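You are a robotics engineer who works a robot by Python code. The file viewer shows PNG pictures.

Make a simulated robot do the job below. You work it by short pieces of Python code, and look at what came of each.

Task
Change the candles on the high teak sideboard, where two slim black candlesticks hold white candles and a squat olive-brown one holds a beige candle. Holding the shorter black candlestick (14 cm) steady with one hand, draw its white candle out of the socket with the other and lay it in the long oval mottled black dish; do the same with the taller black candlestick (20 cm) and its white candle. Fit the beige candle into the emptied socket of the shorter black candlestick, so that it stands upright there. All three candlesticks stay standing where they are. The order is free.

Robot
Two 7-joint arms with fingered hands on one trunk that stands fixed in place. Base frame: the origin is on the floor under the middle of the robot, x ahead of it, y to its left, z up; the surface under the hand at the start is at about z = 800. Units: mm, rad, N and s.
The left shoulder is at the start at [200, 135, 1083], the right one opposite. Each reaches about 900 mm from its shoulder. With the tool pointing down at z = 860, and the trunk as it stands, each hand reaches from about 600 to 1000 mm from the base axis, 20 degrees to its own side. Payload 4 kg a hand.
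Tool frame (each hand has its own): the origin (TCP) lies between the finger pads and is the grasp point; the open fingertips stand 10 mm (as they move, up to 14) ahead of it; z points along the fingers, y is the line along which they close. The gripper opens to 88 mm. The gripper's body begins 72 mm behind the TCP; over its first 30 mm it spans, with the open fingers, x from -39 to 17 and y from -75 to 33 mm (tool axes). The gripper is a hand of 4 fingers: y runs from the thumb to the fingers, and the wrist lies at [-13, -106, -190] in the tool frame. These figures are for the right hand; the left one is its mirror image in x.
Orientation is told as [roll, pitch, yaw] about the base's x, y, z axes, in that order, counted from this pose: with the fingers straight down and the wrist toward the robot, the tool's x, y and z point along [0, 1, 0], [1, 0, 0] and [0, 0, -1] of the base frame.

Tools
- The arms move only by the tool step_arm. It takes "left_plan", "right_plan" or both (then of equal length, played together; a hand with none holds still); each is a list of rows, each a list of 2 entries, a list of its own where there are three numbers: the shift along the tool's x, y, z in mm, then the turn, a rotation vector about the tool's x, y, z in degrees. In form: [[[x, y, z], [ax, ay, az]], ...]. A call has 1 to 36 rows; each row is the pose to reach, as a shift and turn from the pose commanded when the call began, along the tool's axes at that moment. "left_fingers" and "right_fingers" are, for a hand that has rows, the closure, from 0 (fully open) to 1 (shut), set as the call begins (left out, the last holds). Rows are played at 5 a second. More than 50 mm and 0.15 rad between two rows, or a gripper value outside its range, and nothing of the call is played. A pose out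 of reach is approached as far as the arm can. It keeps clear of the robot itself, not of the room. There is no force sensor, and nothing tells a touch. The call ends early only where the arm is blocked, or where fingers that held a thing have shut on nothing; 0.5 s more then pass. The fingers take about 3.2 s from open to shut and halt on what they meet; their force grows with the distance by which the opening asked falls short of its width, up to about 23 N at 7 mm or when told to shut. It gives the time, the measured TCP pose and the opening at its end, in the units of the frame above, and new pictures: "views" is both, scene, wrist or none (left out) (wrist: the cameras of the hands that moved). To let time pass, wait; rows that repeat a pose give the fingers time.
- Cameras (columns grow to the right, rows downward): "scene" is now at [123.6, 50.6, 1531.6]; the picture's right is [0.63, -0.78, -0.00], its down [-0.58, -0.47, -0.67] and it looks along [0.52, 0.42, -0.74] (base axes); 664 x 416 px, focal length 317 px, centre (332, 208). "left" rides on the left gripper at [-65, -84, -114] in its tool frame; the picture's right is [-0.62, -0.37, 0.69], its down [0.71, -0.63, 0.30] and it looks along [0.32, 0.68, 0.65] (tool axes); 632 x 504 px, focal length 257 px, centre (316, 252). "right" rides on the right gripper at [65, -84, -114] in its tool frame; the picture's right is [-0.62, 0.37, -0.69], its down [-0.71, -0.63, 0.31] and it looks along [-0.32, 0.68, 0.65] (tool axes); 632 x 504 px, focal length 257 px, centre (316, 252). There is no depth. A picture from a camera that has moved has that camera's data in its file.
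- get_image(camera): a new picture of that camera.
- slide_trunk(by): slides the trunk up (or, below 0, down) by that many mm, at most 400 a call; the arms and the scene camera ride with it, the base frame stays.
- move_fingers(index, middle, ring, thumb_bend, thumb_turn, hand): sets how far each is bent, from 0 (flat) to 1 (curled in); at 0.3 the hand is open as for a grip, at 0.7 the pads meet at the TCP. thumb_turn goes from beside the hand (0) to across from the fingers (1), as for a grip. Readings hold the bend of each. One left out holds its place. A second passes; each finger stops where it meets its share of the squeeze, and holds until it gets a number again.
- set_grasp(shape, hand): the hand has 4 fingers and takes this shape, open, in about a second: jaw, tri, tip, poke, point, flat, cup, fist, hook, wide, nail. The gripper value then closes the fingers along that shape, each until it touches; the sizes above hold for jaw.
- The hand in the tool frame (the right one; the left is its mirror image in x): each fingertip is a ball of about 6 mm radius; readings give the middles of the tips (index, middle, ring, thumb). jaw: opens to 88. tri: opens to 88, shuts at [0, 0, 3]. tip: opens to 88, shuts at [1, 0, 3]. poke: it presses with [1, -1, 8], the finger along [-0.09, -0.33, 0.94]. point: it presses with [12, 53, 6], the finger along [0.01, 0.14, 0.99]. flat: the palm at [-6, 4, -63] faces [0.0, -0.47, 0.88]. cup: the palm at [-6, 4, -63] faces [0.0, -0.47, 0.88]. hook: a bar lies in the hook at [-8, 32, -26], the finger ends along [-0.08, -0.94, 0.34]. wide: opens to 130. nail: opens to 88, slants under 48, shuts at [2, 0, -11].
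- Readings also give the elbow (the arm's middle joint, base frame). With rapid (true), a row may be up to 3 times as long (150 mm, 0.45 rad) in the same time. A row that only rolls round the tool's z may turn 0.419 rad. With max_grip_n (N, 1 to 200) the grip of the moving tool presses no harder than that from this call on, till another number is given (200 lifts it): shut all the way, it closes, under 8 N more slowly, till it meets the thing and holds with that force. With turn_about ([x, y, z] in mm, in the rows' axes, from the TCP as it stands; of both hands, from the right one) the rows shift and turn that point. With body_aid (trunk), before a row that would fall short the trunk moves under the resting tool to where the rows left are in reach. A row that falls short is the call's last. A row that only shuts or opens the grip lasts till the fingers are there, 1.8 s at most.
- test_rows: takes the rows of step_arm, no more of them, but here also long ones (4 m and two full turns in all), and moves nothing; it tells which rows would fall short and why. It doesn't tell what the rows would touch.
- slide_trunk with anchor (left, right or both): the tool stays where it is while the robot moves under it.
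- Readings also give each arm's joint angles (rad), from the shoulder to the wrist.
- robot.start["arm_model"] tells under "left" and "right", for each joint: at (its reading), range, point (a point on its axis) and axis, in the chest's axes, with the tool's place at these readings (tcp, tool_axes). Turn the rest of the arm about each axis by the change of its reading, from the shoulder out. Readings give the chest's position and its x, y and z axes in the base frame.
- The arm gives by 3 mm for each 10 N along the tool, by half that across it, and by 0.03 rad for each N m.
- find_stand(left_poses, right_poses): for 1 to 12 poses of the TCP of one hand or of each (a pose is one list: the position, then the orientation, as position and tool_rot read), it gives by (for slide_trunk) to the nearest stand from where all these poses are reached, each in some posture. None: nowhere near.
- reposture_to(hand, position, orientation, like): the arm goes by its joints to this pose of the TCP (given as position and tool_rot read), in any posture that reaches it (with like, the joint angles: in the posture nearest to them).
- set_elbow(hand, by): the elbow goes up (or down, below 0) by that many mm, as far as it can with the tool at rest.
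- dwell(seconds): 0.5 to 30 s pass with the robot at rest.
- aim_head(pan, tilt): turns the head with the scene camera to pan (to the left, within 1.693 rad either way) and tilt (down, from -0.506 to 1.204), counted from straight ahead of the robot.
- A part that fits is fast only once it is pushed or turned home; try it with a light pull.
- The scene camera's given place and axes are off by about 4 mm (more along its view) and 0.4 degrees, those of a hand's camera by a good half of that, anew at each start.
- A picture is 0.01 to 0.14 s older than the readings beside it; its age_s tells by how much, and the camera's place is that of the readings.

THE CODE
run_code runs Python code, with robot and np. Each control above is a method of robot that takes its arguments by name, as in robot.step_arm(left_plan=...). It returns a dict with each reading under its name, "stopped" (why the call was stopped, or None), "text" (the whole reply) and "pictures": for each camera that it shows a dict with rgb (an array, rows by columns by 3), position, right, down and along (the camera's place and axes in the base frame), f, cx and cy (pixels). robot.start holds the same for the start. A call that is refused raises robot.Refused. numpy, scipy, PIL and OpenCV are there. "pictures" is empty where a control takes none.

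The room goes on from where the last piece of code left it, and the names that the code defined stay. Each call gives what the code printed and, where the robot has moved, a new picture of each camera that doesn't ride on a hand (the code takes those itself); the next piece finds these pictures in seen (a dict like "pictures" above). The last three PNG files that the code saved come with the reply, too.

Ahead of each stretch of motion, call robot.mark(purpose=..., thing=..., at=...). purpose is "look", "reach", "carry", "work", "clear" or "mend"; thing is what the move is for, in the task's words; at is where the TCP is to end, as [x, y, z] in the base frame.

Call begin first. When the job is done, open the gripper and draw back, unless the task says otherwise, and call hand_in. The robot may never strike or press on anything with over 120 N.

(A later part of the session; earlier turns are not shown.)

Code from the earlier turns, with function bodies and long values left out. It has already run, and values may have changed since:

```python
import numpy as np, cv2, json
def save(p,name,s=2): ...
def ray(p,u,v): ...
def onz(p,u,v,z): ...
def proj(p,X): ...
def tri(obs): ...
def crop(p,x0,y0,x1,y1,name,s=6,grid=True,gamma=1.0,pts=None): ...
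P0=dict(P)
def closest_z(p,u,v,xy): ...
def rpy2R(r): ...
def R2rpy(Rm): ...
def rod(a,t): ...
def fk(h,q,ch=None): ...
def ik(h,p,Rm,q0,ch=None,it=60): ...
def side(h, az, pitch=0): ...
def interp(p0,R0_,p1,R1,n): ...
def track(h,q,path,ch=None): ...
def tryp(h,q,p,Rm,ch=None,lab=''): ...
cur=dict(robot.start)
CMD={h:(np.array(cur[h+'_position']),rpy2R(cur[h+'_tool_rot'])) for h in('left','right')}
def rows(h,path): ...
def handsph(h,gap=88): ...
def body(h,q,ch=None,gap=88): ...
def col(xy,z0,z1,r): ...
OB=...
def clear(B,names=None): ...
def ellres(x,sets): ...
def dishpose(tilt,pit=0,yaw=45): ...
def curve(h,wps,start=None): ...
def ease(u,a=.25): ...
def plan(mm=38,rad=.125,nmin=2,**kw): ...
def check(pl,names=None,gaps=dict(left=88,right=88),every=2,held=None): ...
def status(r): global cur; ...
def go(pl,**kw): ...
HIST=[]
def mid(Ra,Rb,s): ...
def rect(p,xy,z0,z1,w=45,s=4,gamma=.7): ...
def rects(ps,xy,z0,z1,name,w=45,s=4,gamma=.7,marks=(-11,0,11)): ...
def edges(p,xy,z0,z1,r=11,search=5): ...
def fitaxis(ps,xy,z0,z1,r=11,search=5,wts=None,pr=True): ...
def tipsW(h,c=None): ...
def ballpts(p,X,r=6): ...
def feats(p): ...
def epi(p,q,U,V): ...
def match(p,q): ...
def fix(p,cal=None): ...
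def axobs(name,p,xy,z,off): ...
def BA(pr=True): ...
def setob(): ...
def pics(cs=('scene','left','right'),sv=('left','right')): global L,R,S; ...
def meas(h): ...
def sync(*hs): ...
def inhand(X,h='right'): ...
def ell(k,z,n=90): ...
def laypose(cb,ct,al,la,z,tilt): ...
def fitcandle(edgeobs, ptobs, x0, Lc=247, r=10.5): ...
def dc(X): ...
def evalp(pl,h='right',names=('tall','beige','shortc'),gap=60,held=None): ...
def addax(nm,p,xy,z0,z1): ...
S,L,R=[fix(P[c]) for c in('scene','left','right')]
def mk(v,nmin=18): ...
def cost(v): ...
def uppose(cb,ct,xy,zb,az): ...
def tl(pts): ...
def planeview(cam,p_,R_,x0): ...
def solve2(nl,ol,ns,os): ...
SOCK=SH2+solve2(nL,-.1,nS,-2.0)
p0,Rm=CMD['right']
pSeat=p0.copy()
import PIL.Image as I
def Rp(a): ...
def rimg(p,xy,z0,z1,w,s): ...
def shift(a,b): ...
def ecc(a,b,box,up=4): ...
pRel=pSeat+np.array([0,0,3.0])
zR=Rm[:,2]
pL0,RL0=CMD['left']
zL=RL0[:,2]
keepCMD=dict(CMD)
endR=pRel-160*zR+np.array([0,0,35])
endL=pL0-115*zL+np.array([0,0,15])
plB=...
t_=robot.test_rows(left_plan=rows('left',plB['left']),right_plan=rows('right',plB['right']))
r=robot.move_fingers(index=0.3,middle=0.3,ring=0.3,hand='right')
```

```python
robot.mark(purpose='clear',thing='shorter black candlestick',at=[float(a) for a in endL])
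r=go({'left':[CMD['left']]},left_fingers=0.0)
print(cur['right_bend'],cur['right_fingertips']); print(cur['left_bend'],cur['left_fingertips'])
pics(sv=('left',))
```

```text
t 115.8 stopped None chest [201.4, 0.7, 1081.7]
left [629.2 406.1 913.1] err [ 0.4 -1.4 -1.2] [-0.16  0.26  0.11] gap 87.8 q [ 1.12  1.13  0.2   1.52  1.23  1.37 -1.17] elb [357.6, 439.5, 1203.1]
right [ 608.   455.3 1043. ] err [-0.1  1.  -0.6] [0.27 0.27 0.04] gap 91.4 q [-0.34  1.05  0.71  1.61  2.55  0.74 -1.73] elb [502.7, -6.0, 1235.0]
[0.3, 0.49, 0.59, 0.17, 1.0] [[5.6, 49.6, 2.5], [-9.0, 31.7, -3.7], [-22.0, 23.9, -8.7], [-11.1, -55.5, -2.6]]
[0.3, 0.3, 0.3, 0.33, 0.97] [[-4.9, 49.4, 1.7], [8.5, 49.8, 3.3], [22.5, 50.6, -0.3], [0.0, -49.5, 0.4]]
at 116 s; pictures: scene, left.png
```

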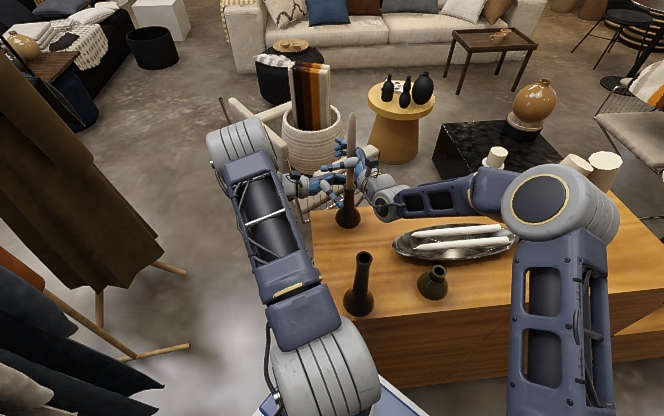

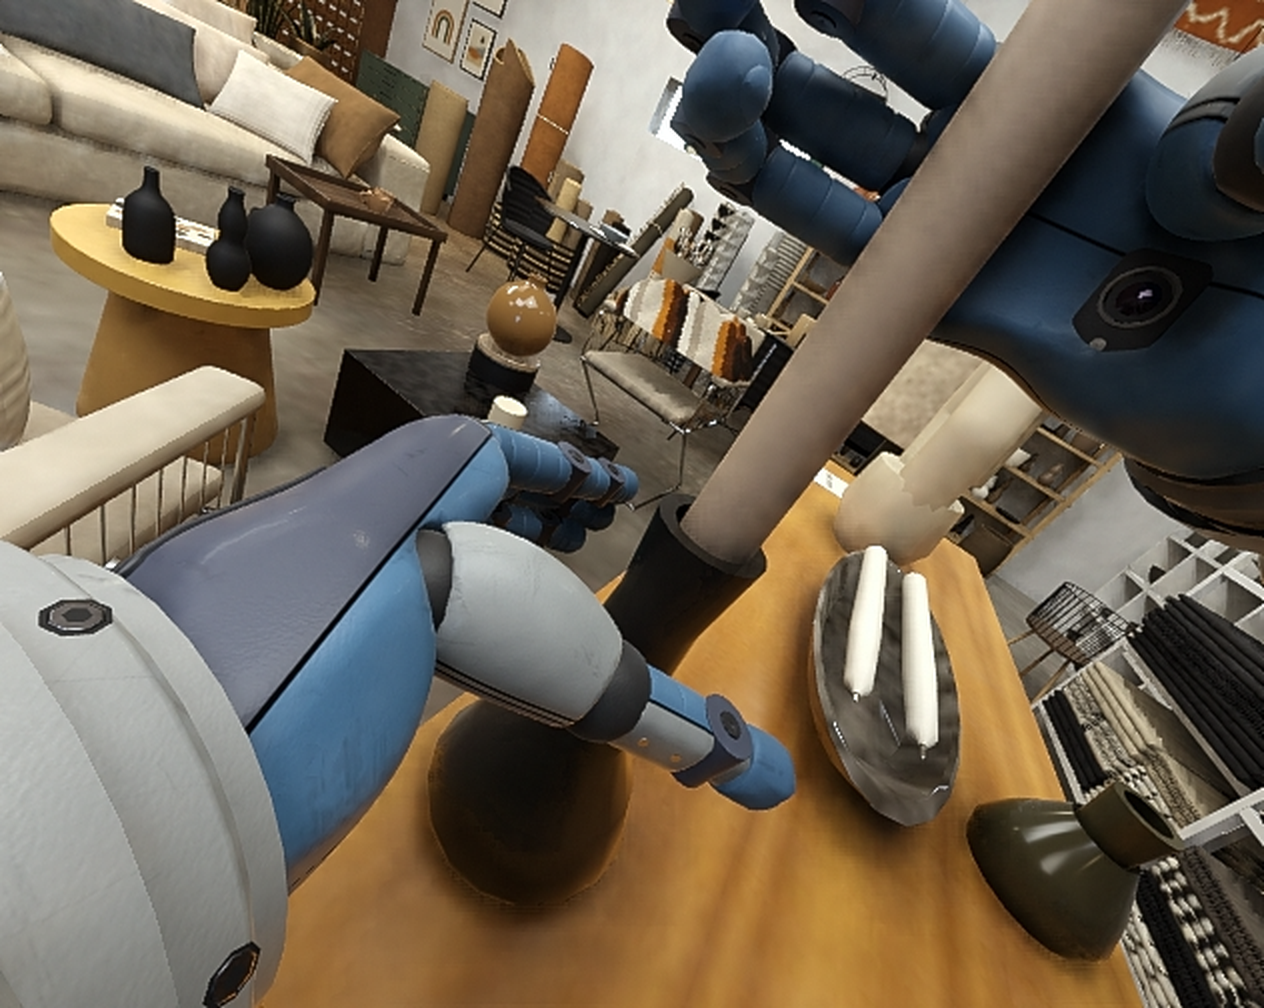

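```python
yR=Rm[:,1]
endR=pRel-160*zR+10*yR+np.array([0,0,35])
plB=plan(mm=25,nmin=10,right=[(pRel-80*zR+10*yR+np.array([0,0,5]),Rm),(endR,Rm)],left=[(pL0-55*zL+np.array([0,0,2]),RL0),(endL,RL0)])
robot.mark(purpose='clear',thing='beige candle and shorter black candlestick',at=[float(a) for a in endR])
r=go(plB)
print(cur['right_bend'])
pics(sv=('left','right'))
rects([S,L,R],SOCK,790,1190,'a.png',s=2.5,w=60,marks=(-10,0,10),gamma=.6)
```

```text
t 118.2 stopped None chest [201.5, 1.1, 1081.9]
left [609.8 517.7 951.9] err [ 0.6 -0.6 -1.2] [-0.17  0.32  0.11] gap 87.8 q [ 1.19  1.23  0.15  1.09  1.13  1.58 -0.88] elb [335.0, 458.3, 1166.0]
right [ 666.7  306.5 1076.4] err [-0.1  1.4 -0.8] [0.44 0.32 0.03] gap 91.3 q [ 0.04  0.93  0.76  1.81  2.19  0.76 -1.48] elb [507.0, -123.5, 1275.7]
[0.3, 0.3, 0.3, 0.19, 1.0]
n [ 0.57 -0.82] dist 620.0
n [-0.86 -0.51] dist 224.0
n [ 1.   -0.01] dist 237.0
at 118 s; pictures: scene, left.png, right.png, a.png
```

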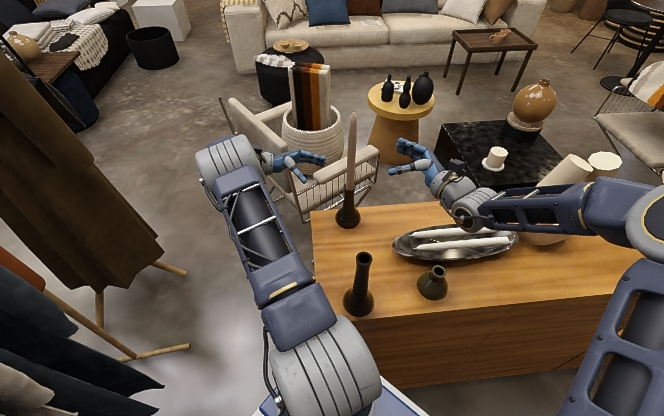

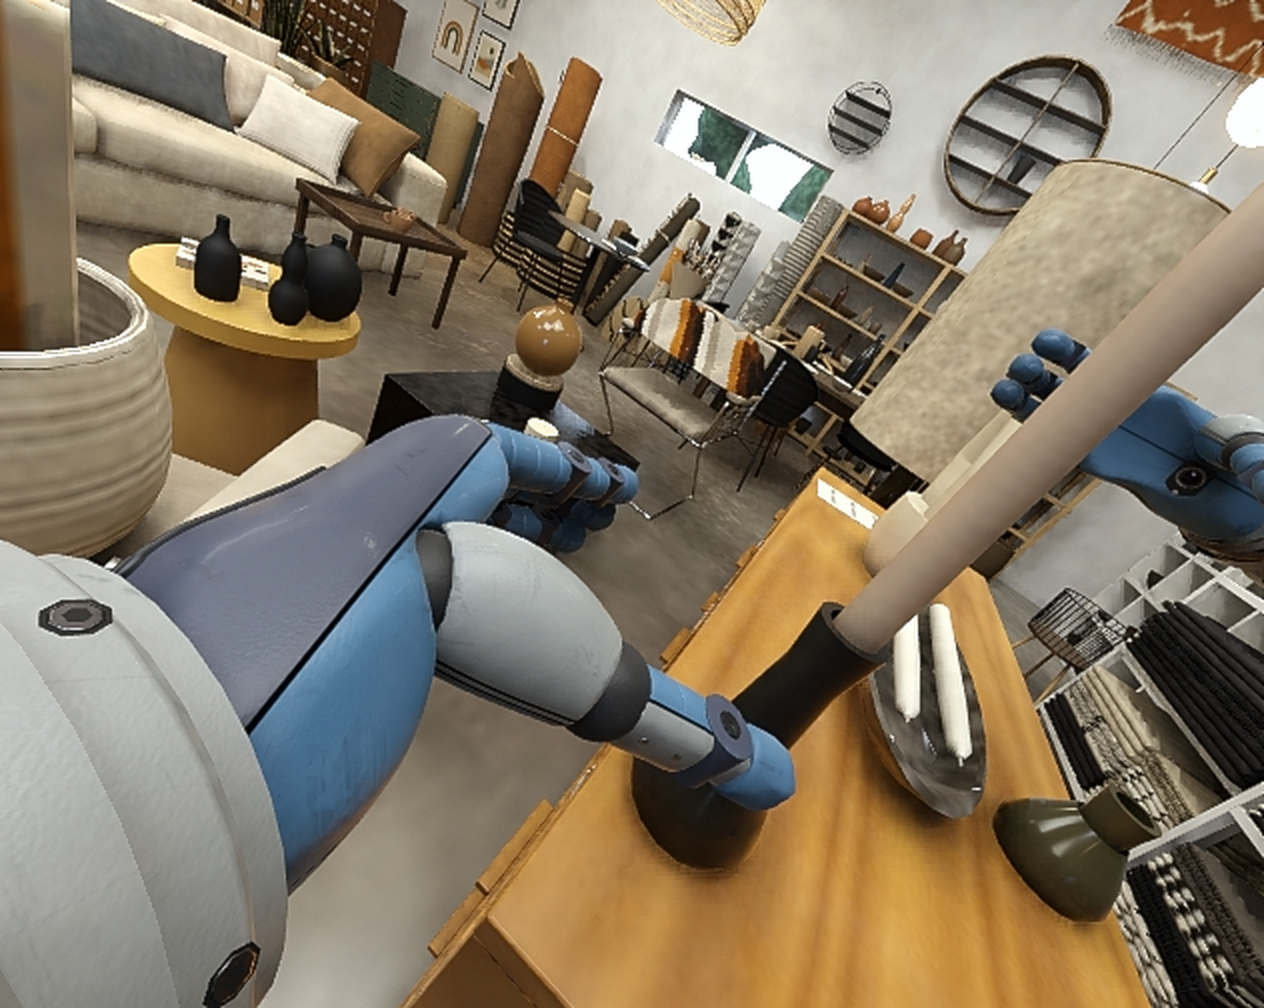

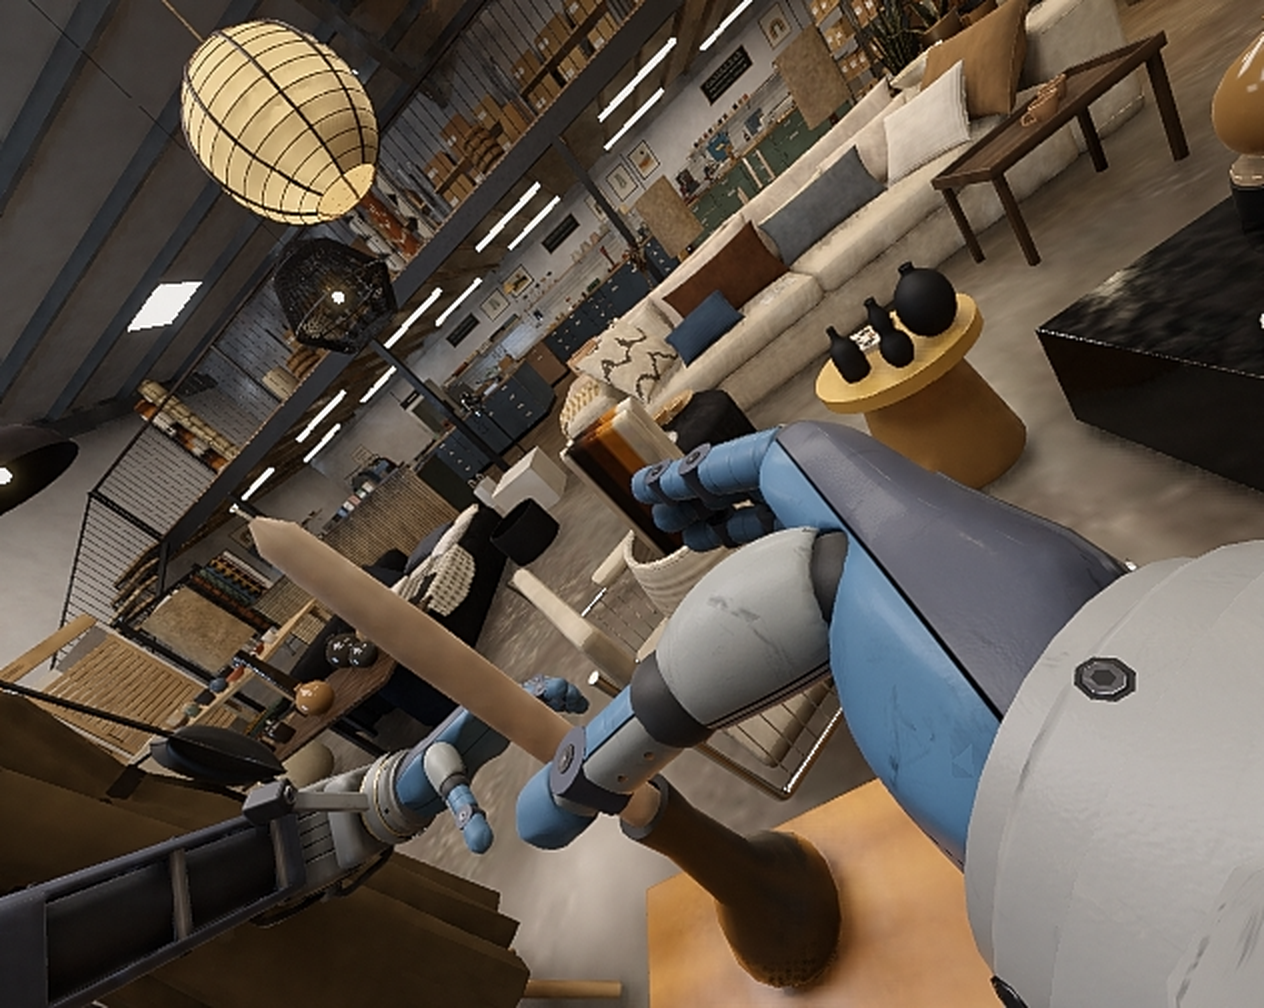

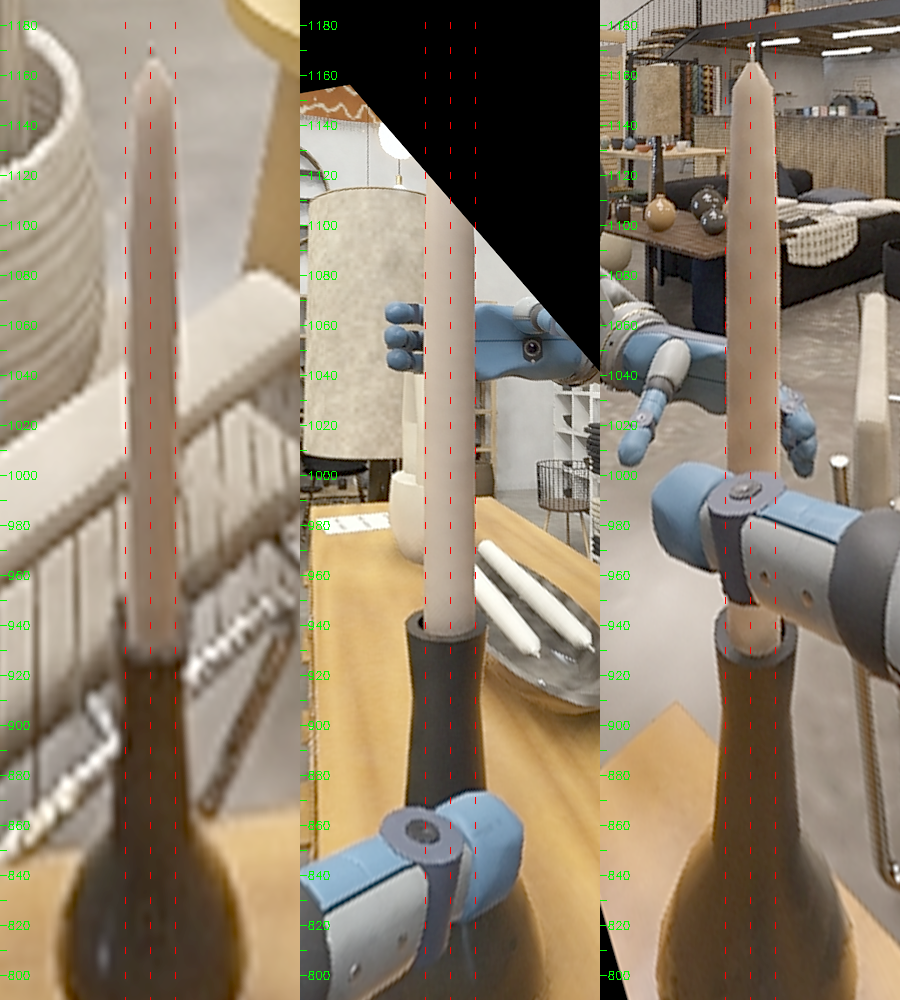

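```python
a=P0['scene']['rgb'][100:340,290:660]; b=S['rgb'][100:340,290:660]
I.fromarray(np.concatenate([a,b],0)).resize((370*3,480*3),I.BICUBIC).save('a.png')
```

```text
at 118 s; pictures: a.png
```

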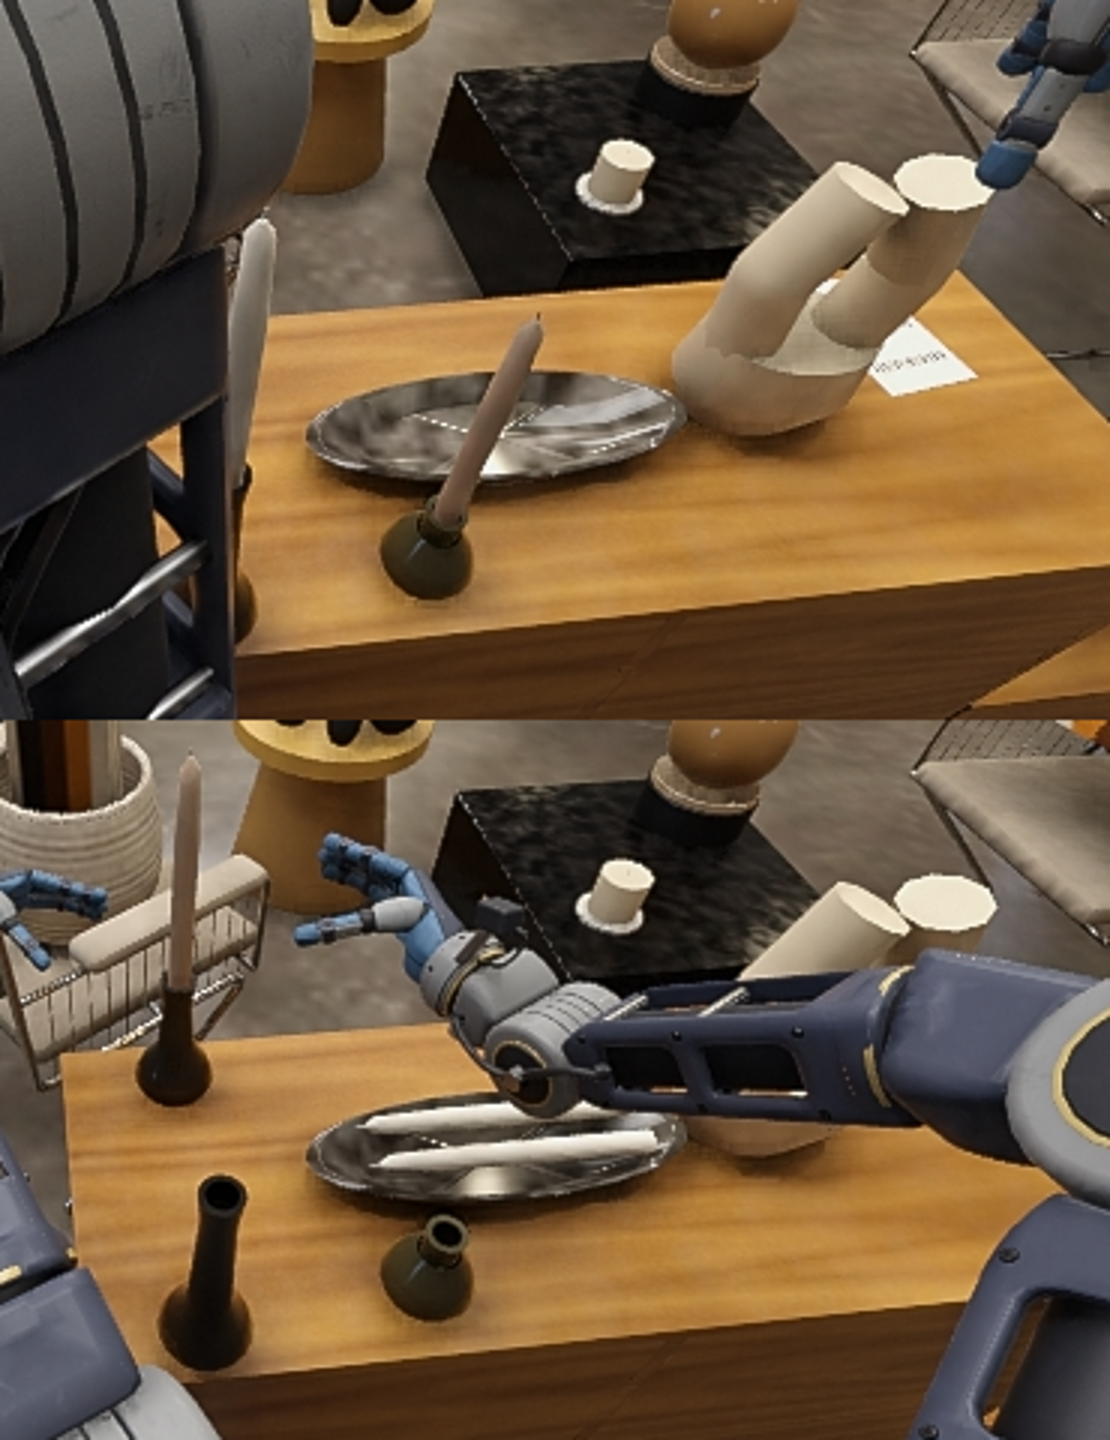

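Request:
hand_in()

```text
Handed in.
```

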